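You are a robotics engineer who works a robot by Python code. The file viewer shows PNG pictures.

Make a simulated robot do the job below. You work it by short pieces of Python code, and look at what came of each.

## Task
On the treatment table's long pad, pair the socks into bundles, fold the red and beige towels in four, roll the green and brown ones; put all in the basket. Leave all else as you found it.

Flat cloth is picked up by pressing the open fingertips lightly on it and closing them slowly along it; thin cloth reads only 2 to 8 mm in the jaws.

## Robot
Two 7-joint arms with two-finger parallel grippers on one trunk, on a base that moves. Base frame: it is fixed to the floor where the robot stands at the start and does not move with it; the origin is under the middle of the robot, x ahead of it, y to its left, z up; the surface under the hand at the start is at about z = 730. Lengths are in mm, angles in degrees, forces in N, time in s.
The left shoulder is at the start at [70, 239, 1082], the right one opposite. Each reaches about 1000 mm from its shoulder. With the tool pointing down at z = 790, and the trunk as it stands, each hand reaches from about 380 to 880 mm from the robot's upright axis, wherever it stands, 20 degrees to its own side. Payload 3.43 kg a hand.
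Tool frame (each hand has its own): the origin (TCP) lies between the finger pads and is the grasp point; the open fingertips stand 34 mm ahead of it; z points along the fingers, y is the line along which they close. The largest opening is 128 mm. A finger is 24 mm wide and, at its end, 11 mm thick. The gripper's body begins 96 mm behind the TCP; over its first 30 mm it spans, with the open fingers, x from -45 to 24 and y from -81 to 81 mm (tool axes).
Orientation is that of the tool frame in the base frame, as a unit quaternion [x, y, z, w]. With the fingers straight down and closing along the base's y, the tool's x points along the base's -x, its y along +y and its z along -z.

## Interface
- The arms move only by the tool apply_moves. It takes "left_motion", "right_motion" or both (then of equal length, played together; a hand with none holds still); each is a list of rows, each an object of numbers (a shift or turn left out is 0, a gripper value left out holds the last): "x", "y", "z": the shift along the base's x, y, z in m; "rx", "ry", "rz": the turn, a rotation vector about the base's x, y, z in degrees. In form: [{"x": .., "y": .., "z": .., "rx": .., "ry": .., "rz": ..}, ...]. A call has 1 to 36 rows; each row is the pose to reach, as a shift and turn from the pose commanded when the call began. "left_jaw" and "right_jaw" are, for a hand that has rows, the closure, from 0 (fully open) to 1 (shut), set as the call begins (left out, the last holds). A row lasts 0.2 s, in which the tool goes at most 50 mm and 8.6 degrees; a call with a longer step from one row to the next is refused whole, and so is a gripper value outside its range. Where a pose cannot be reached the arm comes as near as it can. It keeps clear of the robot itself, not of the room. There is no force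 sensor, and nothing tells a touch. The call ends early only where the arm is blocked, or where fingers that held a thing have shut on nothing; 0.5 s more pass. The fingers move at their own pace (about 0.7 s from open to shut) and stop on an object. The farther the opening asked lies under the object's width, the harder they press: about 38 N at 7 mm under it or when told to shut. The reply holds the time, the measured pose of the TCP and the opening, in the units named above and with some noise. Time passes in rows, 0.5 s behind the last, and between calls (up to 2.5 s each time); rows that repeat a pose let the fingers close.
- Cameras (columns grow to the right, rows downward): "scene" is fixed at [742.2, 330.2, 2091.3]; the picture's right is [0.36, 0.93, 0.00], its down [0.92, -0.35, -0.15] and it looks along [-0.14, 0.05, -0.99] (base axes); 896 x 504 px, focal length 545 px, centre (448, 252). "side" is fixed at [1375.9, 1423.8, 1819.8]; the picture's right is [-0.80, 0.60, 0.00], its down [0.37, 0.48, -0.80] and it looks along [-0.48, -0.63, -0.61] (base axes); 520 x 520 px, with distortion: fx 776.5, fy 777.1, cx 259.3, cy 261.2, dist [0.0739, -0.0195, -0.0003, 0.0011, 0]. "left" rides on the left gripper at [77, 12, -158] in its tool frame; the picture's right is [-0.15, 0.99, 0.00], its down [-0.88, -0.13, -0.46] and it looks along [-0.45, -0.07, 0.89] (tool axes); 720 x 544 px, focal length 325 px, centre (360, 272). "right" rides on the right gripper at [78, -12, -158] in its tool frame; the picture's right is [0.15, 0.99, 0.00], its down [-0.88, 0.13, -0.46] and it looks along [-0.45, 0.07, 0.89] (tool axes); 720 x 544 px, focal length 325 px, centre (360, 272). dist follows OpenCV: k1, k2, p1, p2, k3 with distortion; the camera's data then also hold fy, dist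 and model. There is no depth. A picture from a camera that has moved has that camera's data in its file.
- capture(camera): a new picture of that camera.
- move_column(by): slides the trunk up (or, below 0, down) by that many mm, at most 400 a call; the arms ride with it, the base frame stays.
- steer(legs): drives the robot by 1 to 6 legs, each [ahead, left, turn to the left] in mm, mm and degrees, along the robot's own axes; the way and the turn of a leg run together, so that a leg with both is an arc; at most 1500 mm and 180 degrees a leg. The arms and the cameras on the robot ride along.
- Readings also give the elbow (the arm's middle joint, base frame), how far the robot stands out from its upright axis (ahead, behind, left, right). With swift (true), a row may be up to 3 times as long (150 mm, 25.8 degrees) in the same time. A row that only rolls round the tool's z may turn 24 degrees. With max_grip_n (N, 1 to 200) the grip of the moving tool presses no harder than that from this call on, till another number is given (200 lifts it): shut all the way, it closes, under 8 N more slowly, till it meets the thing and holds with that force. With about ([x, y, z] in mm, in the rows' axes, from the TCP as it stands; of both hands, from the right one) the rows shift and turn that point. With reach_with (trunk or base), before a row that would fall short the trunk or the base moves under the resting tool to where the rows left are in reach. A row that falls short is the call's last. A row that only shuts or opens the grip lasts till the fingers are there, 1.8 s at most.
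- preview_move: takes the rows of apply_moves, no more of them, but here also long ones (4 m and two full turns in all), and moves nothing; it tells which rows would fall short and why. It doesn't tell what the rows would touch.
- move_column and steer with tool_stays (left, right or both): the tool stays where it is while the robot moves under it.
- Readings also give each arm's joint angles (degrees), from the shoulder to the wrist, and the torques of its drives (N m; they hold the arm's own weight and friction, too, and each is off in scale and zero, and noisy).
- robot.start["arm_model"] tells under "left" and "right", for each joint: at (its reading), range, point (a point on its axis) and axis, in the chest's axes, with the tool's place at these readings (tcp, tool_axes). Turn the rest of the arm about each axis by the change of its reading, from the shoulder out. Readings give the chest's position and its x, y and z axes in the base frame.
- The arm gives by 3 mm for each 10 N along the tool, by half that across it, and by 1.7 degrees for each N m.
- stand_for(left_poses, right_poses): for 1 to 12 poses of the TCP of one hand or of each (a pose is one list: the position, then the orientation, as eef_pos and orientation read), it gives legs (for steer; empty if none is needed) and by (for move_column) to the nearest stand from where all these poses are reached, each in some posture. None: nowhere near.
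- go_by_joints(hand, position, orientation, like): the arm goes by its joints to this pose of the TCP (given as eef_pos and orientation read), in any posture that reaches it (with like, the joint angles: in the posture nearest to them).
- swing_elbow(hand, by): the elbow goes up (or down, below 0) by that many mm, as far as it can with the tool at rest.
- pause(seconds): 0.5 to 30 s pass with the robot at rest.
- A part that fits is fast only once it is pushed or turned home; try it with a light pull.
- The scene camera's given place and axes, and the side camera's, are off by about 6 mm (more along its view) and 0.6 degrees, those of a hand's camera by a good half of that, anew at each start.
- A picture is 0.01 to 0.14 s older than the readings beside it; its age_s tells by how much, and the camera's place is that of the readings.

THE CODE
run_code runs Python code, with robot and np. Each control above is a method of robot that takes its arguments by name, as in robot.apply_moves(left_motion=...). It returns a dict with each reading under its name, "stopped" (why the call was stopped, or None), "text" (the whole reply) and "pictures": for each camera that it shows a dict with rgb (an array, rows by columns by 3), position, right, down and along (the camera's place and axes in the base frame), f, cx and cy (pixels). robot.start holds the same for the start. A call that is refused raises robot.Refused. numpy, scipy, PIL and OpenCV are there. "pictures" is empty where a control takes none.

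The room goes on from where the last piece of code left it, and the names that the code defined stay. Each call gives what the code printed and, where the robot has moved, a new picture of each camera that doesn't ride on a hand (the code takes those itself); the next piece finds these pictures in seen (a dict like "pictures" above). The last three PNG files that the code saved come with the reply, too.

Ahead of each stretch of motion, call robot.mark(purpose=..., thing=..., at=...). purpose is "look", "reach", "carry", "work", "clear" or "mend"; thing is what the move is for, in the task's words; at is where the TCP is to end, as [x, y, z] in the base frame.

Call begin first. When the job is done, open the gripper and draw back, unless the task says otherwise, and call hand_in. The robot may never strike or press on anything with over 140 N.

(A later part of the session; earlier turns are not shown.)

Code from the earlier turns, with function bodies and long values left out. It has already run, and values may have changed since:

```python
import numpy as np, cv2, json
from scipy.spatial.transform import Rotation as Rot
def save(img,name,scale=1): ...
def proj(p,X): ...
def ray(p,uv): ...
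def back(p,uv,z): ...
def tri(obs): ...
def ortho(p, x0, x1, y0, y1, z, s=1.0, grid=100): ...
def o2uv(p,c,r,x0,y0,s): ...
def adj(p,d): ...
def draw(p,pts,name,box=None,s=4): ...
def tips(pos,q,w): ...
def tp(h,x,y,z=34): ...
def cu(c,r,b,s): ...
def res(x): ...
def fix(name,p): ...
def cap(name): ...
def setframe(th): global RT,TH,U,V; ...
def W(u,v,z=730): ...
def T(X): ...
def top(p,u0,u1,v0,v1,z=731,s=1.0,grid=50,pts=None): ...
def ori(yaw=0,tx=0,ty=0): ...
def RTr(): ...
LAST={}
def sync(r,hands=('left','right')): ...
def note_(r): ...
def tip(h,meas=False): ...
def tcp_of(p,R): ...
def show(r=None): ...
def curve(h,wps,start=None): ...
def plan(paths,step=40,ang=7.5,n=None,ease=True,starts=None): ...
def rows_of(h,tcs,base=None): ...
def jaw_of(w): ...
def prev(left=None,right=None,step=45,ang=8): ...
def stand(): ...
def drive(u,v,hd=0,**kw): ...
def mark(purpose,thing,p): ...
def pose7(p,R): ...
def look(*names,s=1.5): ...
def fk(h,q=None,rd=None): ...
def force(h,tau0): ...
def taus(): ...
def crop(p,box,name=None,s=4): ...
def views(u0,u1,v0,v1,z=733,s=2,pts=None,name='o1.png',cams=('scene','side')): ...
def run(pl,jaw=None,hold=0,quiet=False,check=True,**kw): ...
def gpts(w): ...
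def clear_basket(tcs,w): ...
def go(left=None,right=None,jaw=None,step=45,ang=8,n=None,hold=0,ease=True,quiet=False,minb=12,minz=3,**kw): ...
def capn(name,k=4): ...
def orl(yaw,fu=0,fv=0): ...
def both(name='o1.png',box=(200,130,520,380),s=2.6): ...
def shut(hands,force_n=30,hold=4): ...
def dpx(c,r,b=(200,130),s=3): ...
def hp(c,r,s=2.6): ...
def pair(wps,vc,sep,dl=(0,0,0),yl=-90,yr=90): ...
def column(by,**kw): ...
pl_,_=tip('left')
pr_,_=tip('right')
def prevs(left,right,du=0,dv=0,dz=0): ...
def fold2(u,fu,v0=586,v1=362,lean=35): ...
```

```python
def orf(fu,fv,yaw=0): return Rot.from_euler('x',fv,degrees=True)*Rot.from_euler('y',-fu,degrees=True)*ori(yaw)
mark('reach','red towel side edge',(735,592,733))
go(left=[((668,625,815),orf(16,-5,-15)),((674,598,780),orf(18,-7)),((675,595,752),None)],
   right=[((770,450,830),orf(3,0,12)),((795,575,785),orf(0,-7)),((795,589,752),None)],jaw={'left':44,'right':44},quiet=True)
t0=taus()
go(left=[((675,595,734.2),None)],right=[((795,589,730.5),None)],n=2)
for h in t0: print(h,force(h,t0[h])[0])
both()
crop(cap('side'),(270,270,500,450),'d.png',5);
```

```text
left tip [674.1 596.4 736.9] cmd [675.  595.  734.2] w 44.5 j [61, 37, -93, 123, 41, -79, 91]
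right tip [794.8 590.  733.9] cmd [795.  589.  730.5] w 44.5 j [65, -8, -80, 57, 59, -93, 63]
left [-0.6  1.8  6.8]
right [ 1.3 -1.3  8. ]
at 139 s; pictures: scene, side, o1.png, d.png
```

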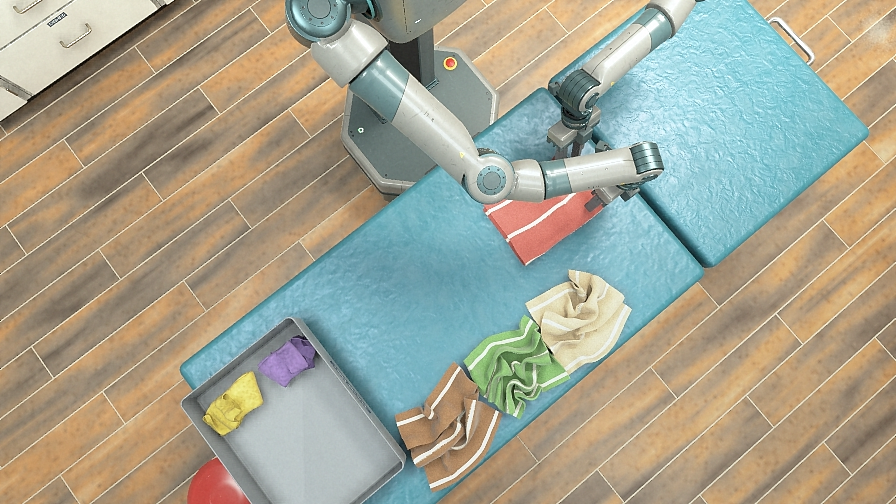

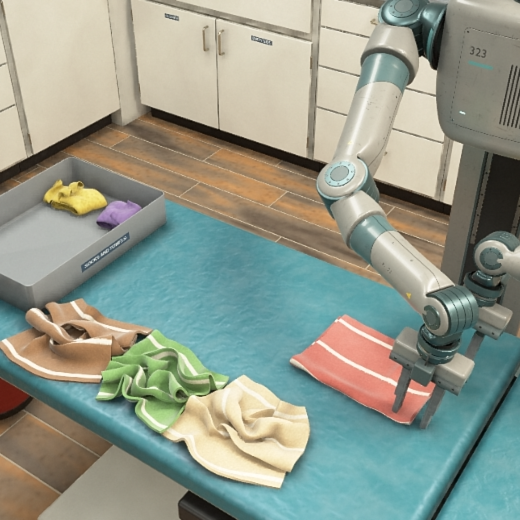

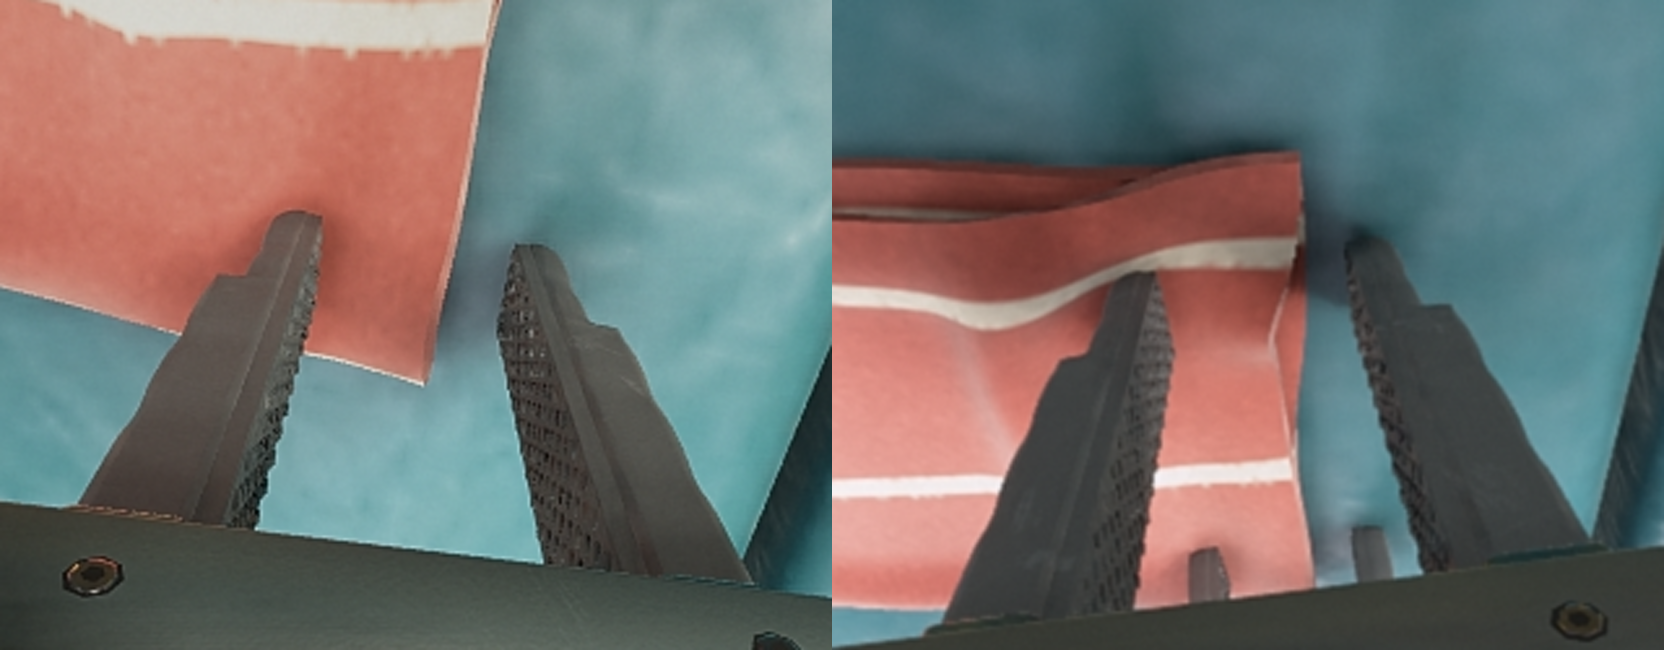

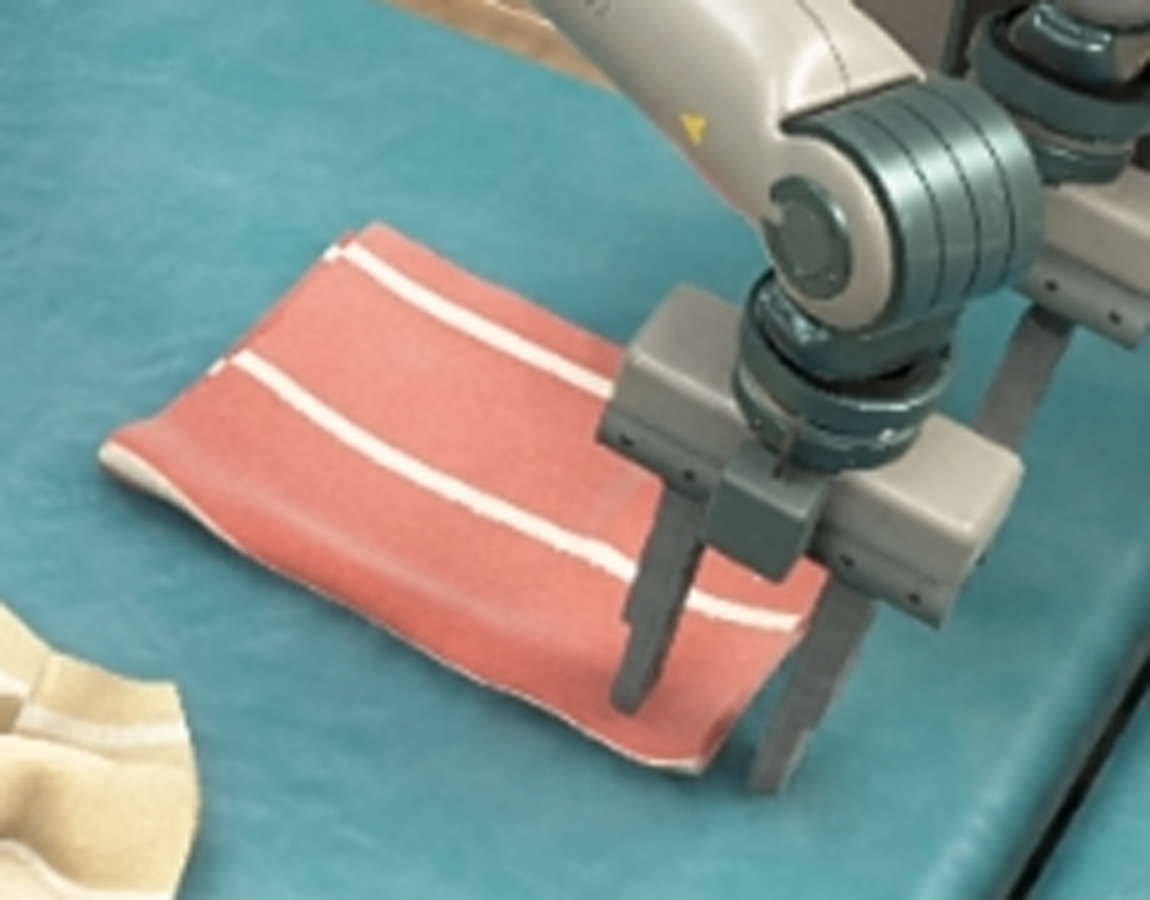

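```python
go(left=[((675,585,734.2),None)],right=[((795,579,730.5),None)],n=2,hold=3,jaw={'left':0,'right':0},max_grip_n=30)
both()
crop(cap('side'),(270,270,500,450),'d.png',5);
```

```text
left tip [675.3 585.7 737.6] cmd [675.  585.  734.2] w 12.9 j [60, 36, -92, 123, 41, -79, 91]
right tip [794.8 580.1 735.1] cmd [795.  579.  730.5] w 5.1 j [65, -6, -80, 58, 59, -94, 63]
at 141 s; pictures: scene, side, o1.png, d.png
```

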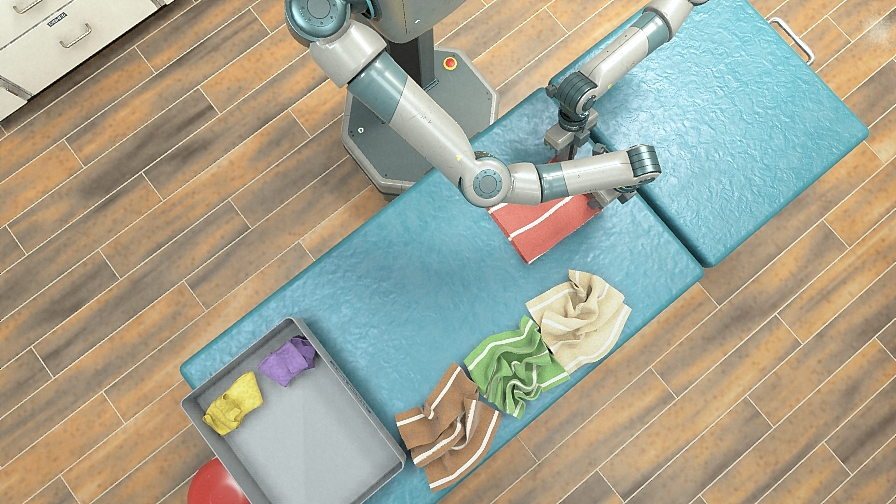

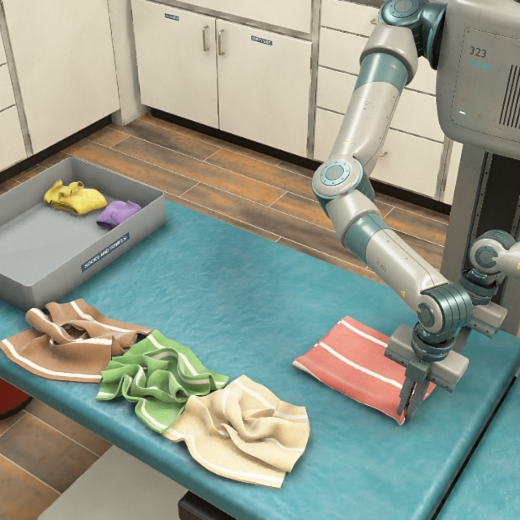

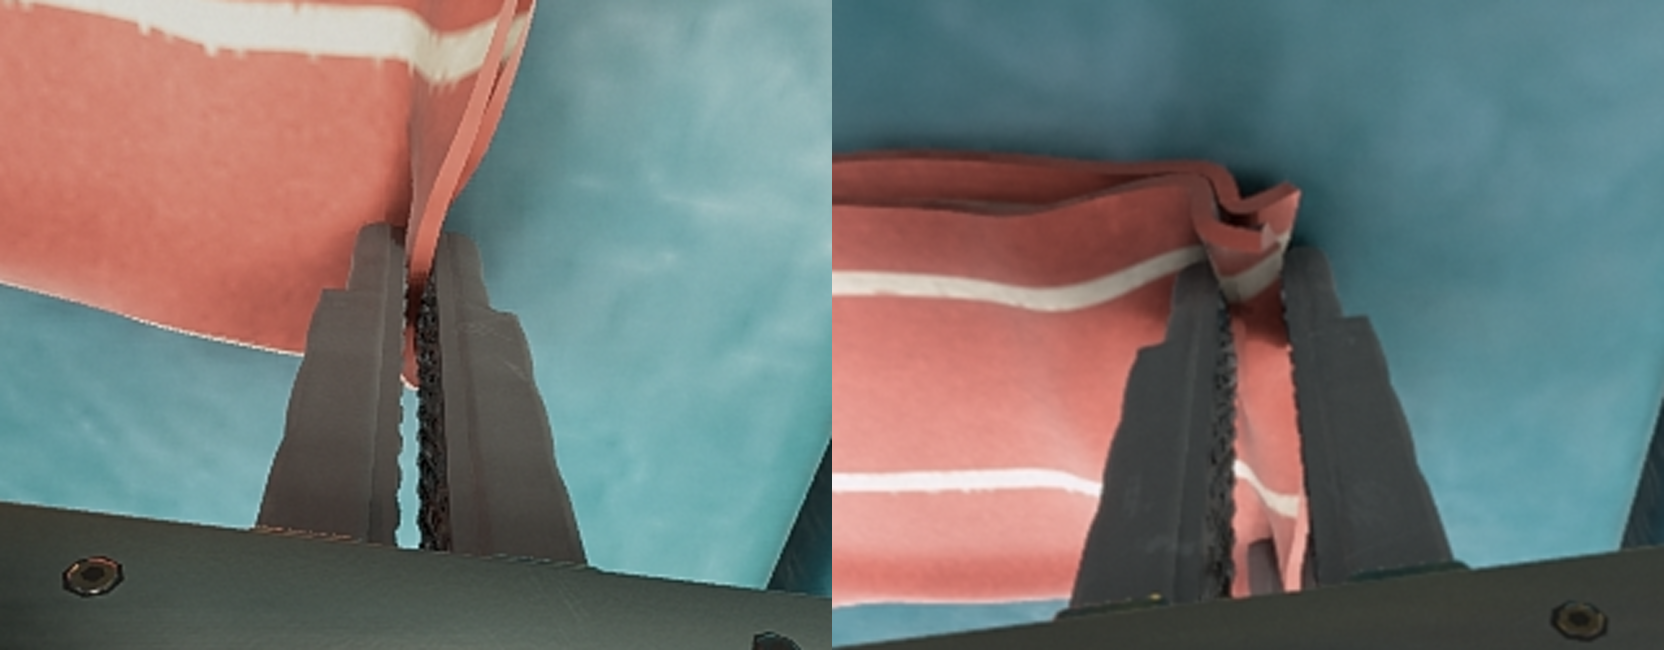

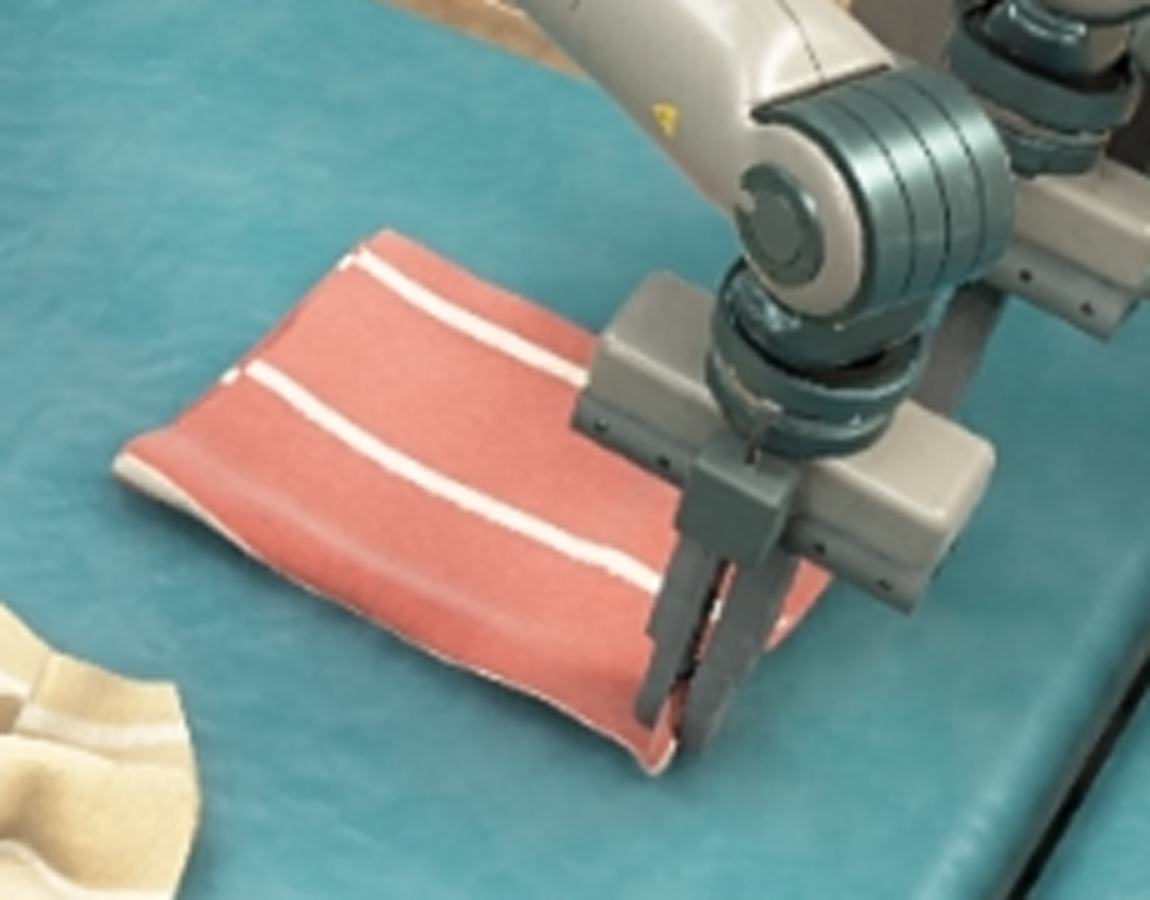

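```python
mark('work','red towel: second fold',(735,380,752))
def arc2(u,fu,v0,v1,dz=0,lean=36):
    return [((u,v0-16,785+dz),orf(fu,-5)),((u,(v0+v1)/2+3,830+dz),orf(fu,10)),((u,v1+30,803+dz),orf(fu,lean-8)),((u,v1,753+dz),orf(fu,lean))]
Lw=arc2(674,18,585,385,2); Rw=arc2(794,0,579,376)
Lw=[(np.array(p)+[d,0,0],R) for (p,R),d in zip(Lw,(0,-4,-8,-10))]; Rw=[(np.array(p)+[d,0,0],R) for (p,R),d in zip(Rw,(0,-4,-8,-10))]
go(left=Lw,right=Rw,step=28,ang=6)
both()
views(560,880,280,600,740,2.7,name='o2.png')
```

```text
left tip [664.3 383.7 757.2] cmd [664. 385. 755.] w 10.5 j [77, -22, -117, 75, 71, -104, 97]
right tip [783.3 374.6 753.3] cmd [784. 376. 753.] w 4.7 j [46, 36, -55, 88, 83, -71, 36]
at 145 s; pictures: scene, side, o1.png, o2.png
```

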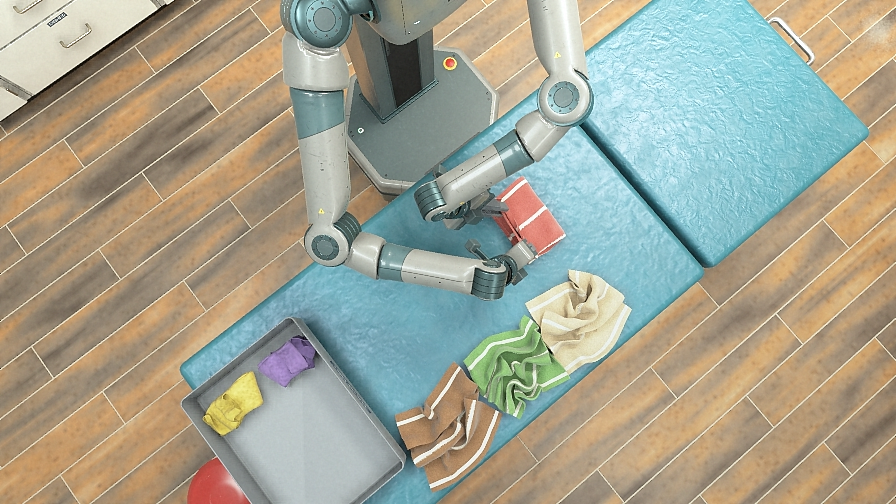

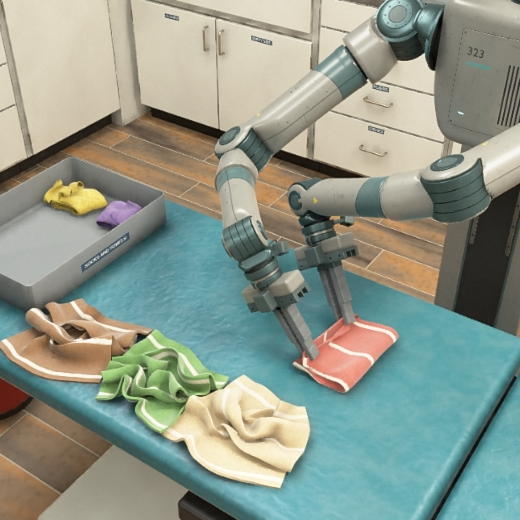

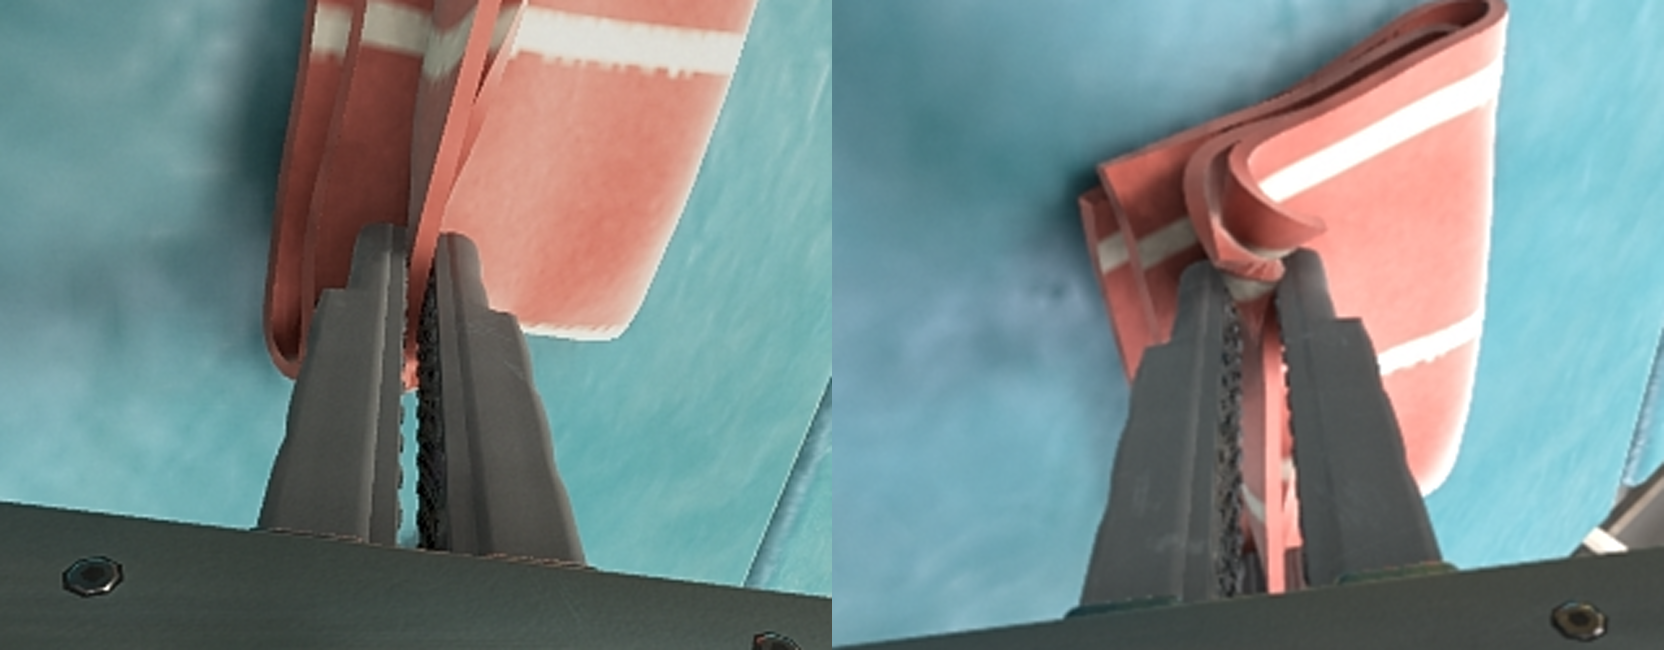

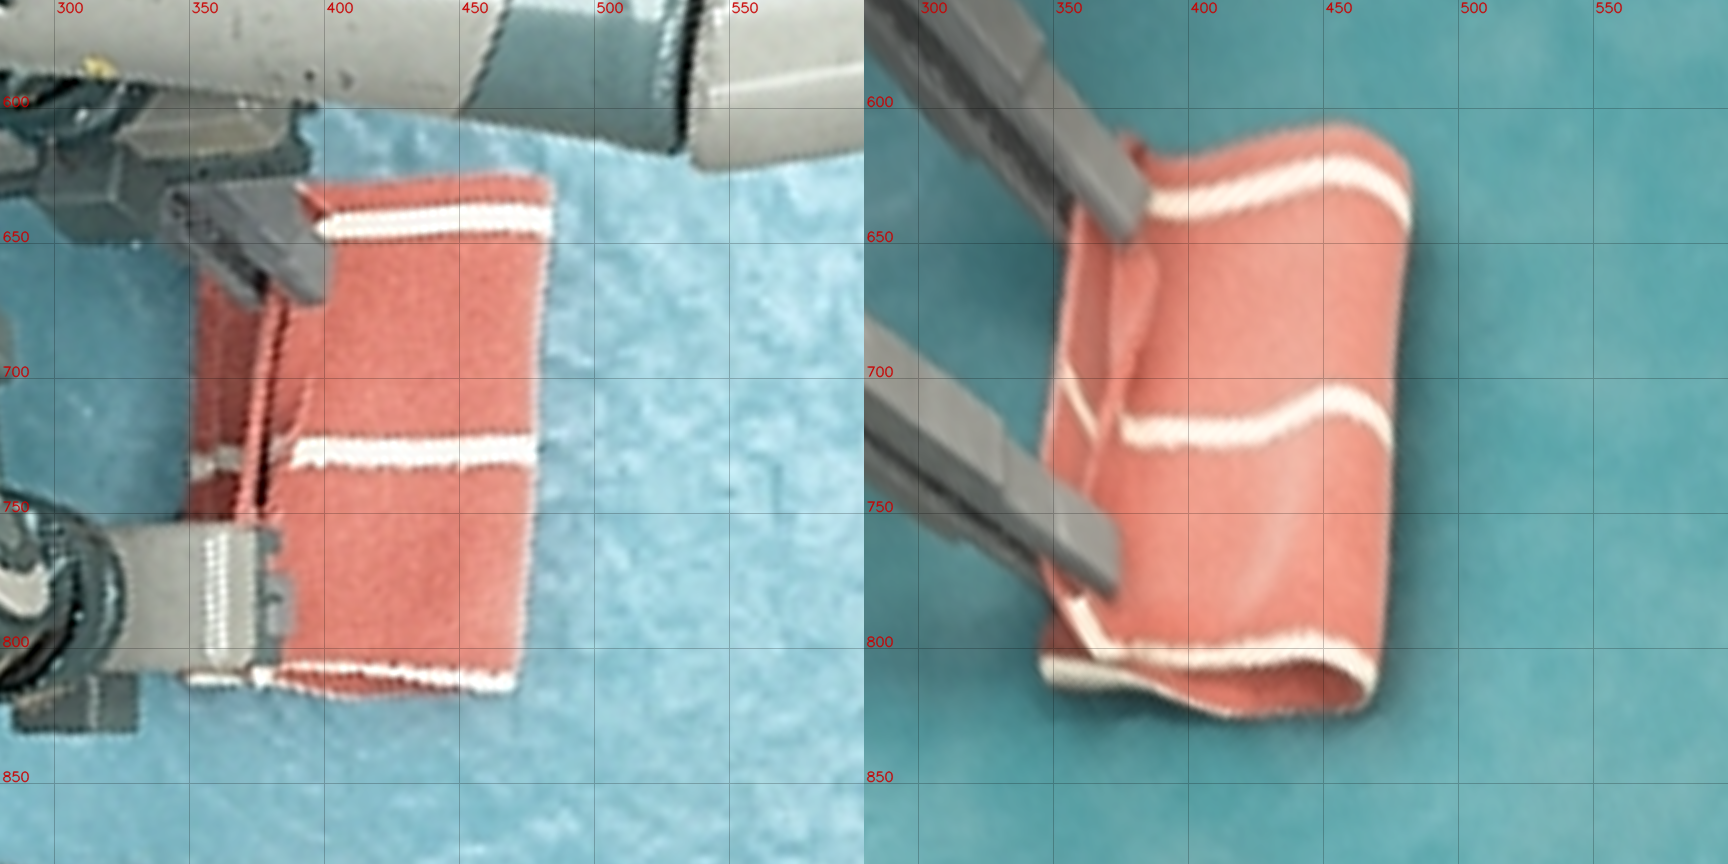

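```python
mark('clear','red towel',(700,330,810))
pl_,_=tip('left'); pr_,_=tip('right')
go(left=[(pl_+[0,0,1],None)],right=[(pr_+[0,0,1],None)],n=1,jaw={'left':26,'right':22},quiet=True)
go(left=[((664,366,754),orf(18,24)),((664,332,753),orf(18,12)),((660,330,790),orf(16,3)),((640,480,850),orf(10,0)),((630,700,850),orf(0,0))],
   right=[((784,356,753),orf(0,28)),((784,325,754),orf(0,20)),((784,305,790),orf(0,14)),((760,270,835),orf(4,5,25)),((680,290,835),orf(10,0,60))],step=40)
views(560,880,280,600,742,2.7,name='o2.png')
crop(cap('side'),(250,270,450,430),'d.png',5);
```

```text
left tip [629.6 701.6 850.6] cmd [630. 700. 850.] w 26.5 j [86, 48, -101, 128, 79, -80, 81]
right tip [680.1 291.6 836.6] cmd [680. 290. 835.] w 21.4 j [62, 44, -74, 126, 62, -96, 17]
at 152 s; pictures: scene, side, o2.png, d.png
```

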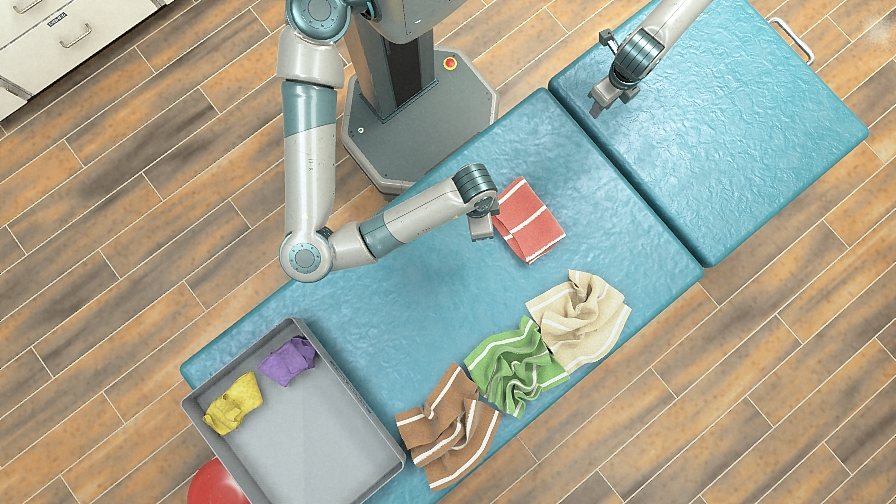

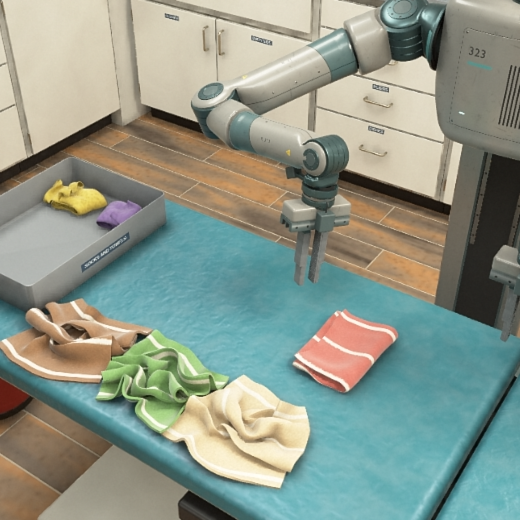

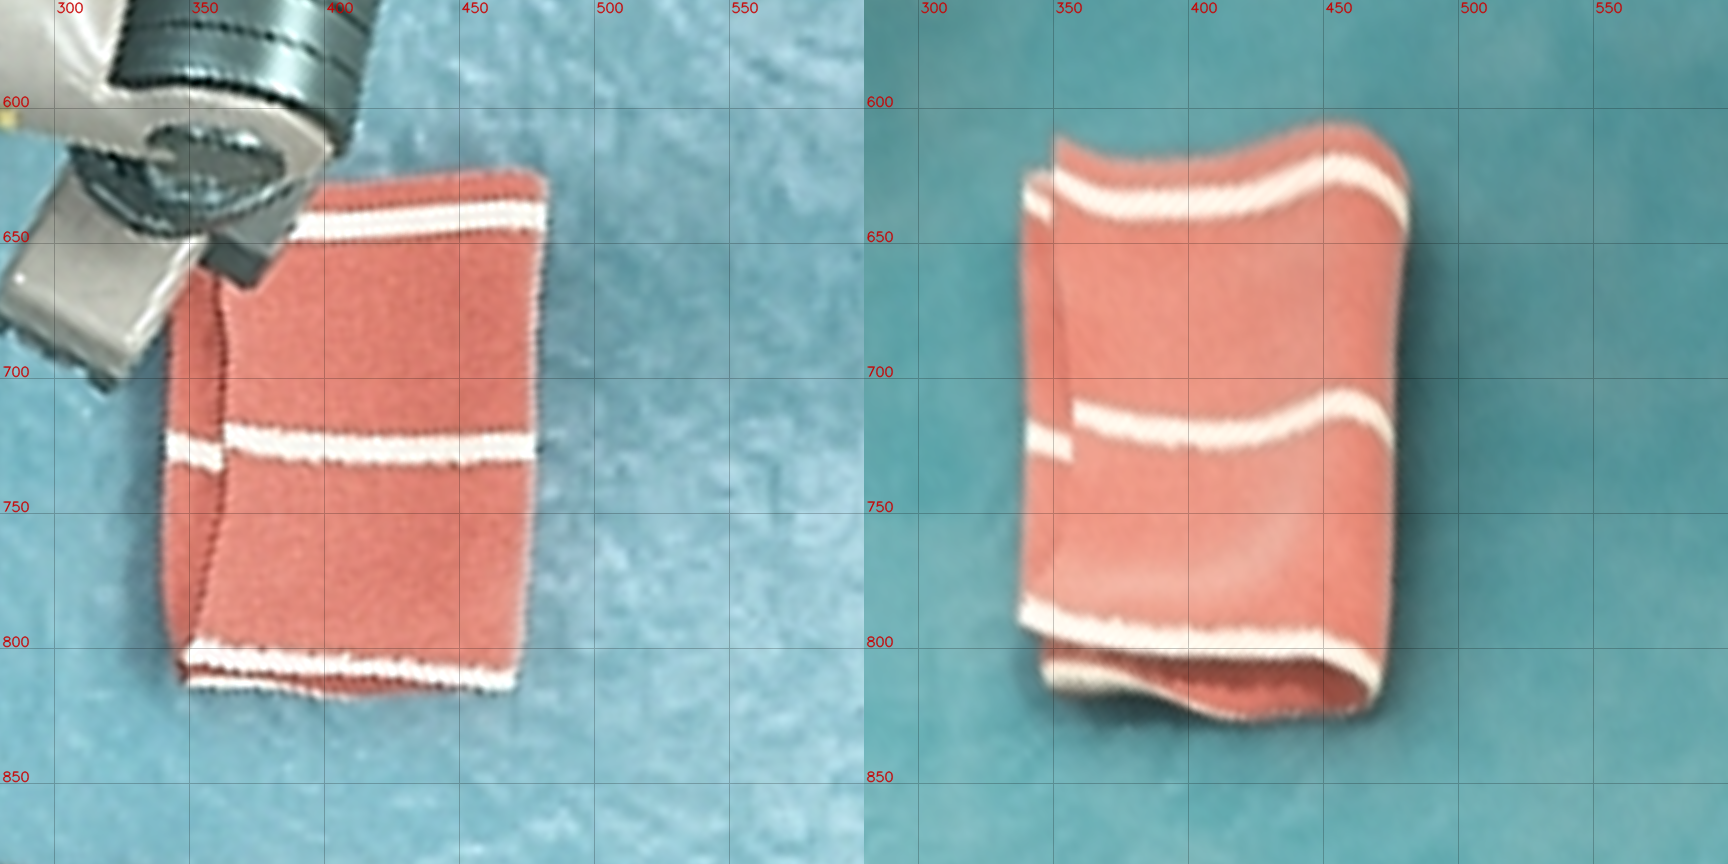

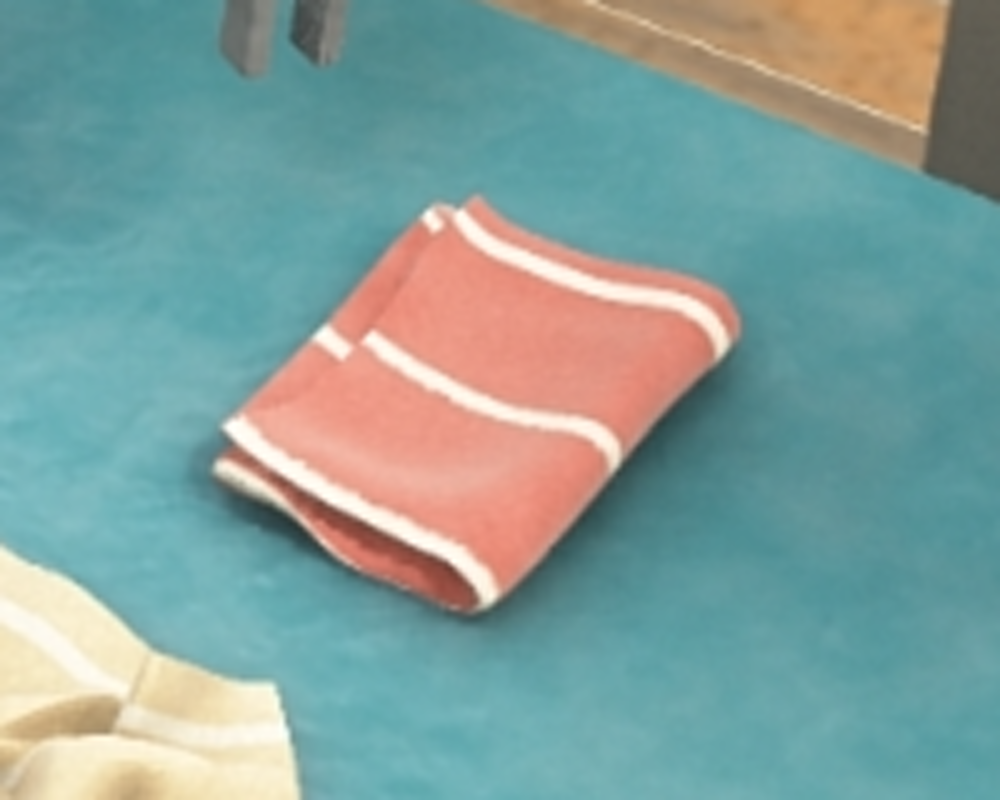

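```python
mark('reach','folded red towel',(720,457,735))
go(right=[((712,410,820),orf(2,-6,12)),((720,456,785),orf(0,-11,-2)),((720,457,762),None)],jaw={'right':56},quiet=True)
t0=taus()
go(right=[((720,457,733),None)],n=2)
print(force('right',t0['right'])[0])
a=crop(cap('right'),(200,130,520,380),s=2.6)
go(right=[((720,447,734),None)],n=2,hold=4,jaw={'right':0},max_grip_n=20)
save(np.hstack([a,crop(cap('right'),(200,130,520,380),s=2.6)]),'o1.png')
crop(cap('side'),(250,270,450,430),'d.png',5);
```

```text
left tip [629.1 702.4 850.7] cmd [630. 700. 850.] w 26.5 j [86, 48, -101, 128, 79, -80, 81]
right tip [720.8 459.6 737.2] cmd [720. 457. 733.] w 55.4 j [66, 12, -89, 90, 64, -97, 80]
[2.  1.2 4.3]
left tip [629.2 702.3 850.5] cmd [630. 700. 850.] w 26.5 j [86, 48, -101, 128, 79, -80, 81]
right tip [721.  449.8 738.9] cmd [720. 447. 734.] w 18.7 j [66, 13, -89, 91, 64, -97, 80]
at 157 s; pictures: scene, side, o1.png, d.png
```

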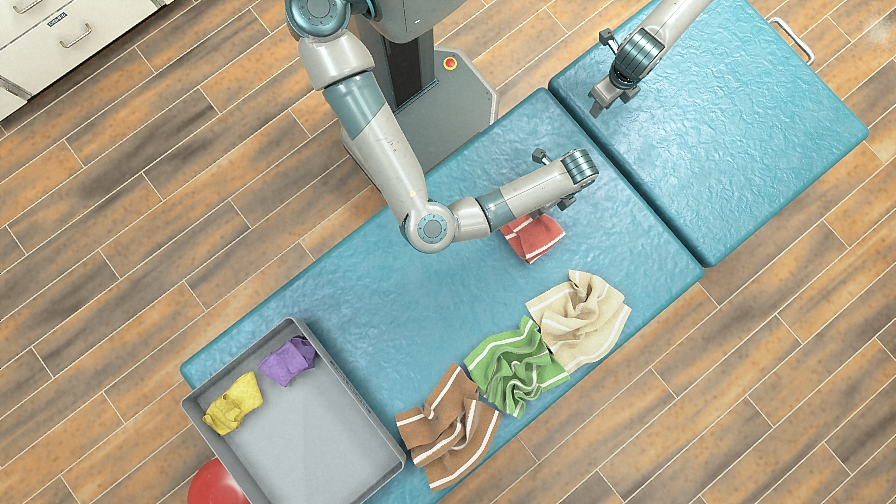

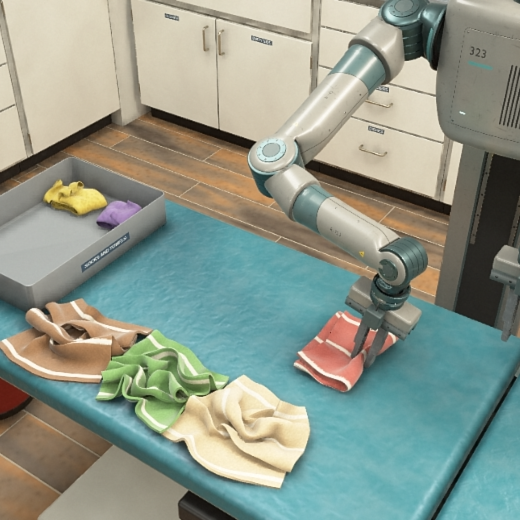

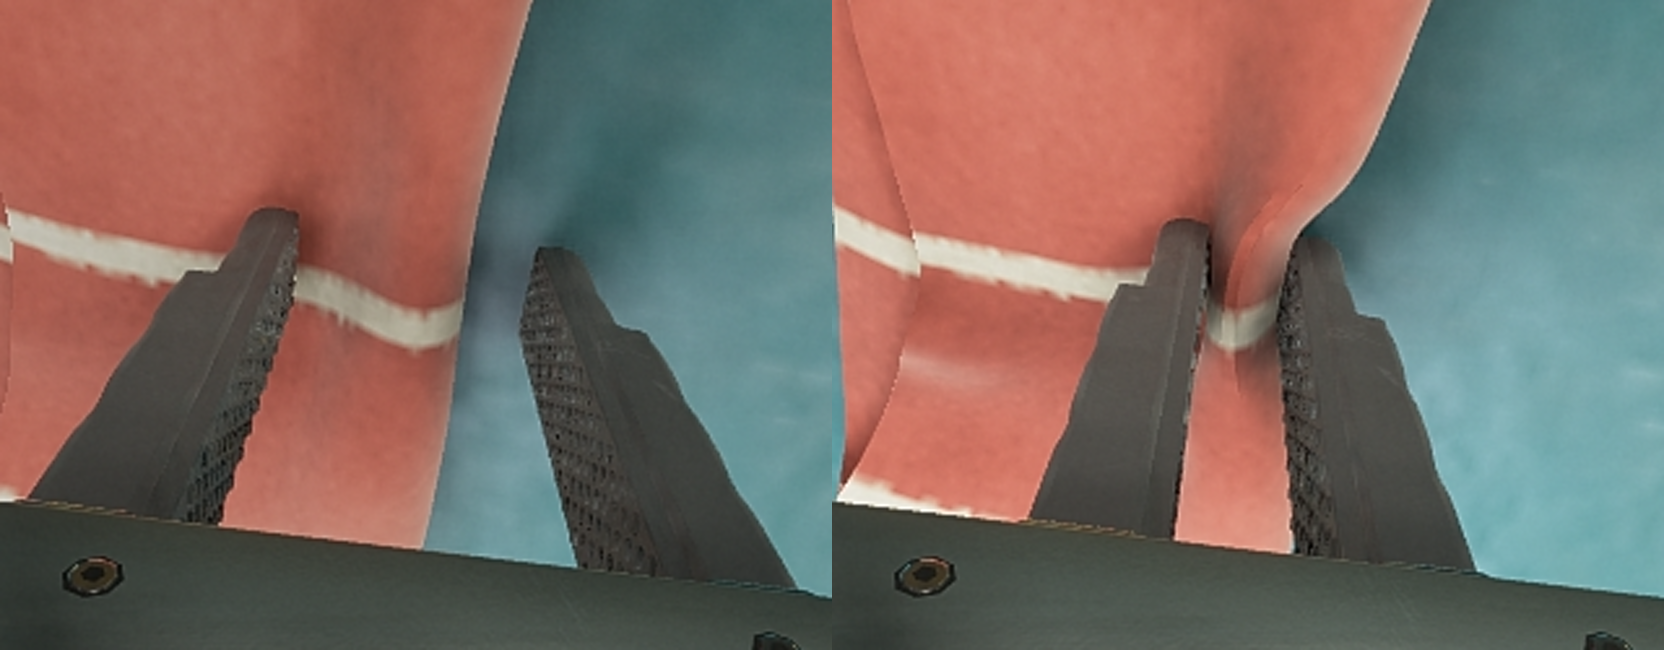

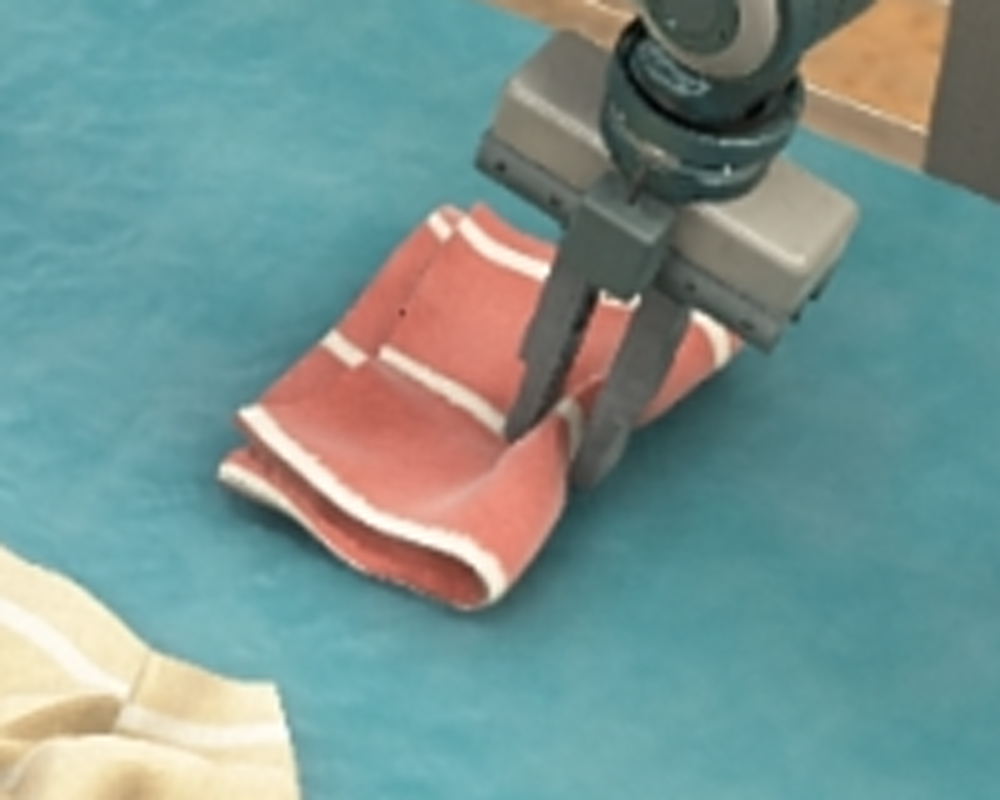

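```python
mark('carry','folded red towel',(890,-385,750))
go(right=[((720,447,790),orf(0,-8)),((725,415,870),orf(0,-4)),((740,300,945),orf(0,0))],step=35)
crop(cap('side'),(200,120,450,380),'d.png',4)
drive(165,245,0)
pp=look('right')
```

```text
left tip [629.5 701.6 850.6] cmd [630. 700. 850.] w 26.5 j [86, 48, -101, 128, 79, -80, 81]
right tip [740.7 300.3 946. ] cmd [740. 300. 945.] w 9.8 j [81, 38, -76, 108, 86, -100, 68]
stand (array([172.7, 239.2]), 0.3000000000000007) None
left tip [641.1 451.2 851.1] cmd [641.1 451.2 851.1] w 26.5 j [86, 48, -101, 128, 79, -80, 81]
right tip [753.7  50.1 944.6] cmd [753.7  50.1 944.6] w 9.8 j [81, 38, -76, 108, 86, -100, 68]
at 163 s; pictures: scene, side, d.png, right.png
```

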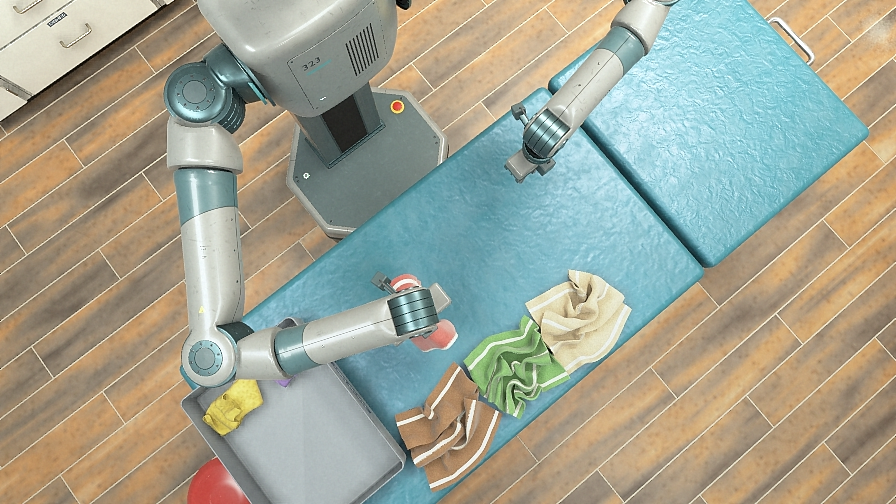

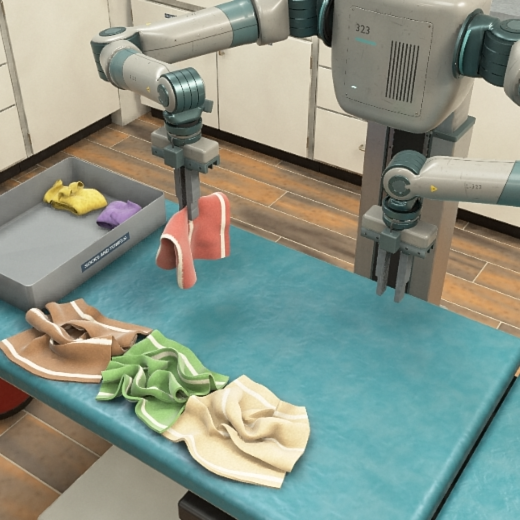

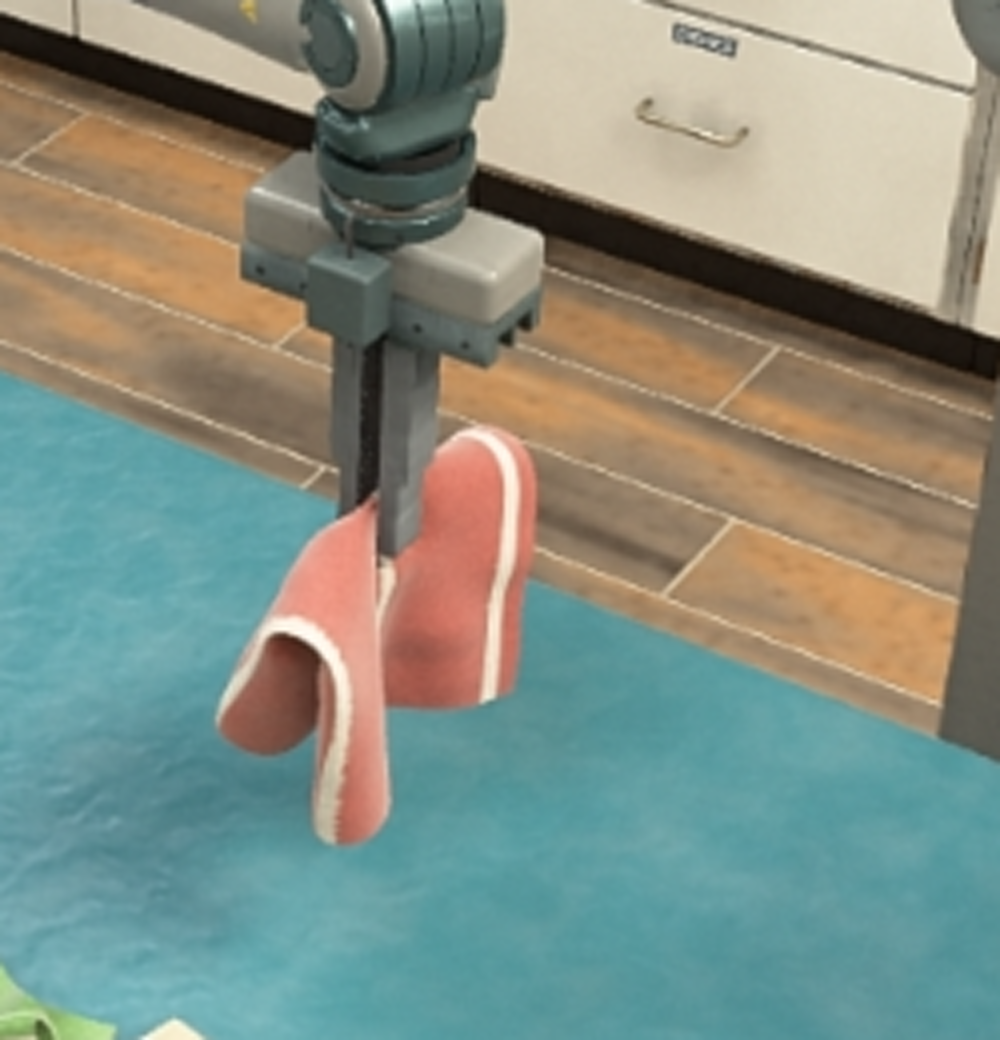

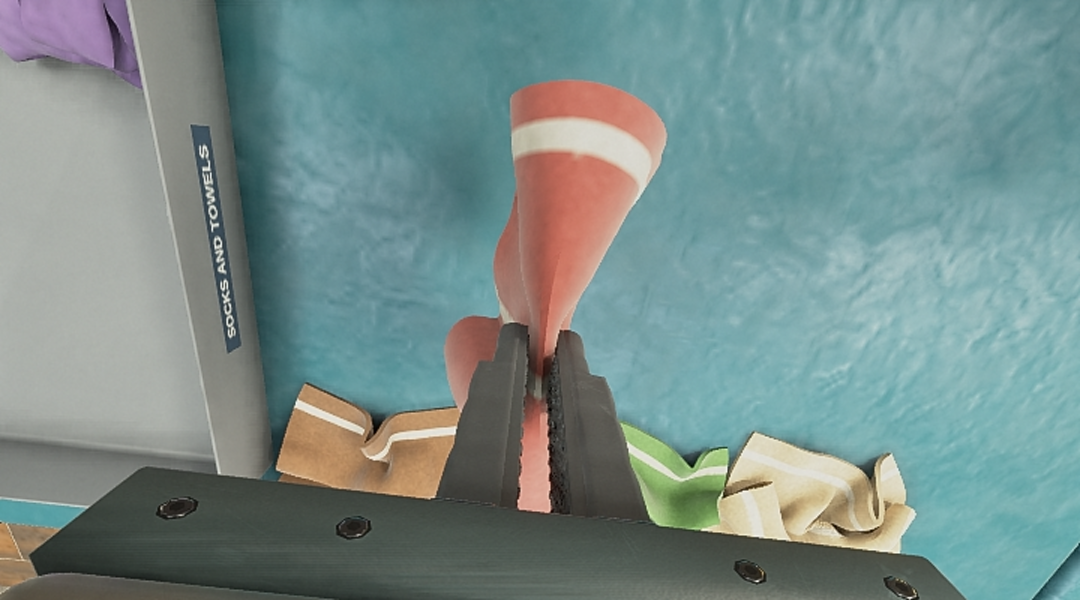

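```python
mark('carry','folded red towel',(886,-370,754))
go(right=[((800,-130,975),orf(0,-10)),((870,-380,970),orf(0,-26)),((886,-455,915),orf(0,-32)),((886,-460,872),orf(0,-34))],step=42)
a=crop(cap('right'),(160,0,560,380),s=2)
b=crop(cap('side'),(0,120,200,310),s=4)
save(np.hstack([a,b]),'o1.png')
```

```text
left tip [640.6 453.1 850.8] cmd [641.1 451.2 851.1] w 26.5 j [86, 48, -101, 128, 79, -80, 81]
right tip [ 885.4 -458.   872.2] cmd [ 886. -460.  872.] w 9.8 j [81, 49, -92, 54, 57, -84, 10]
at 168 s; pictures: scene, side, o1.png
```

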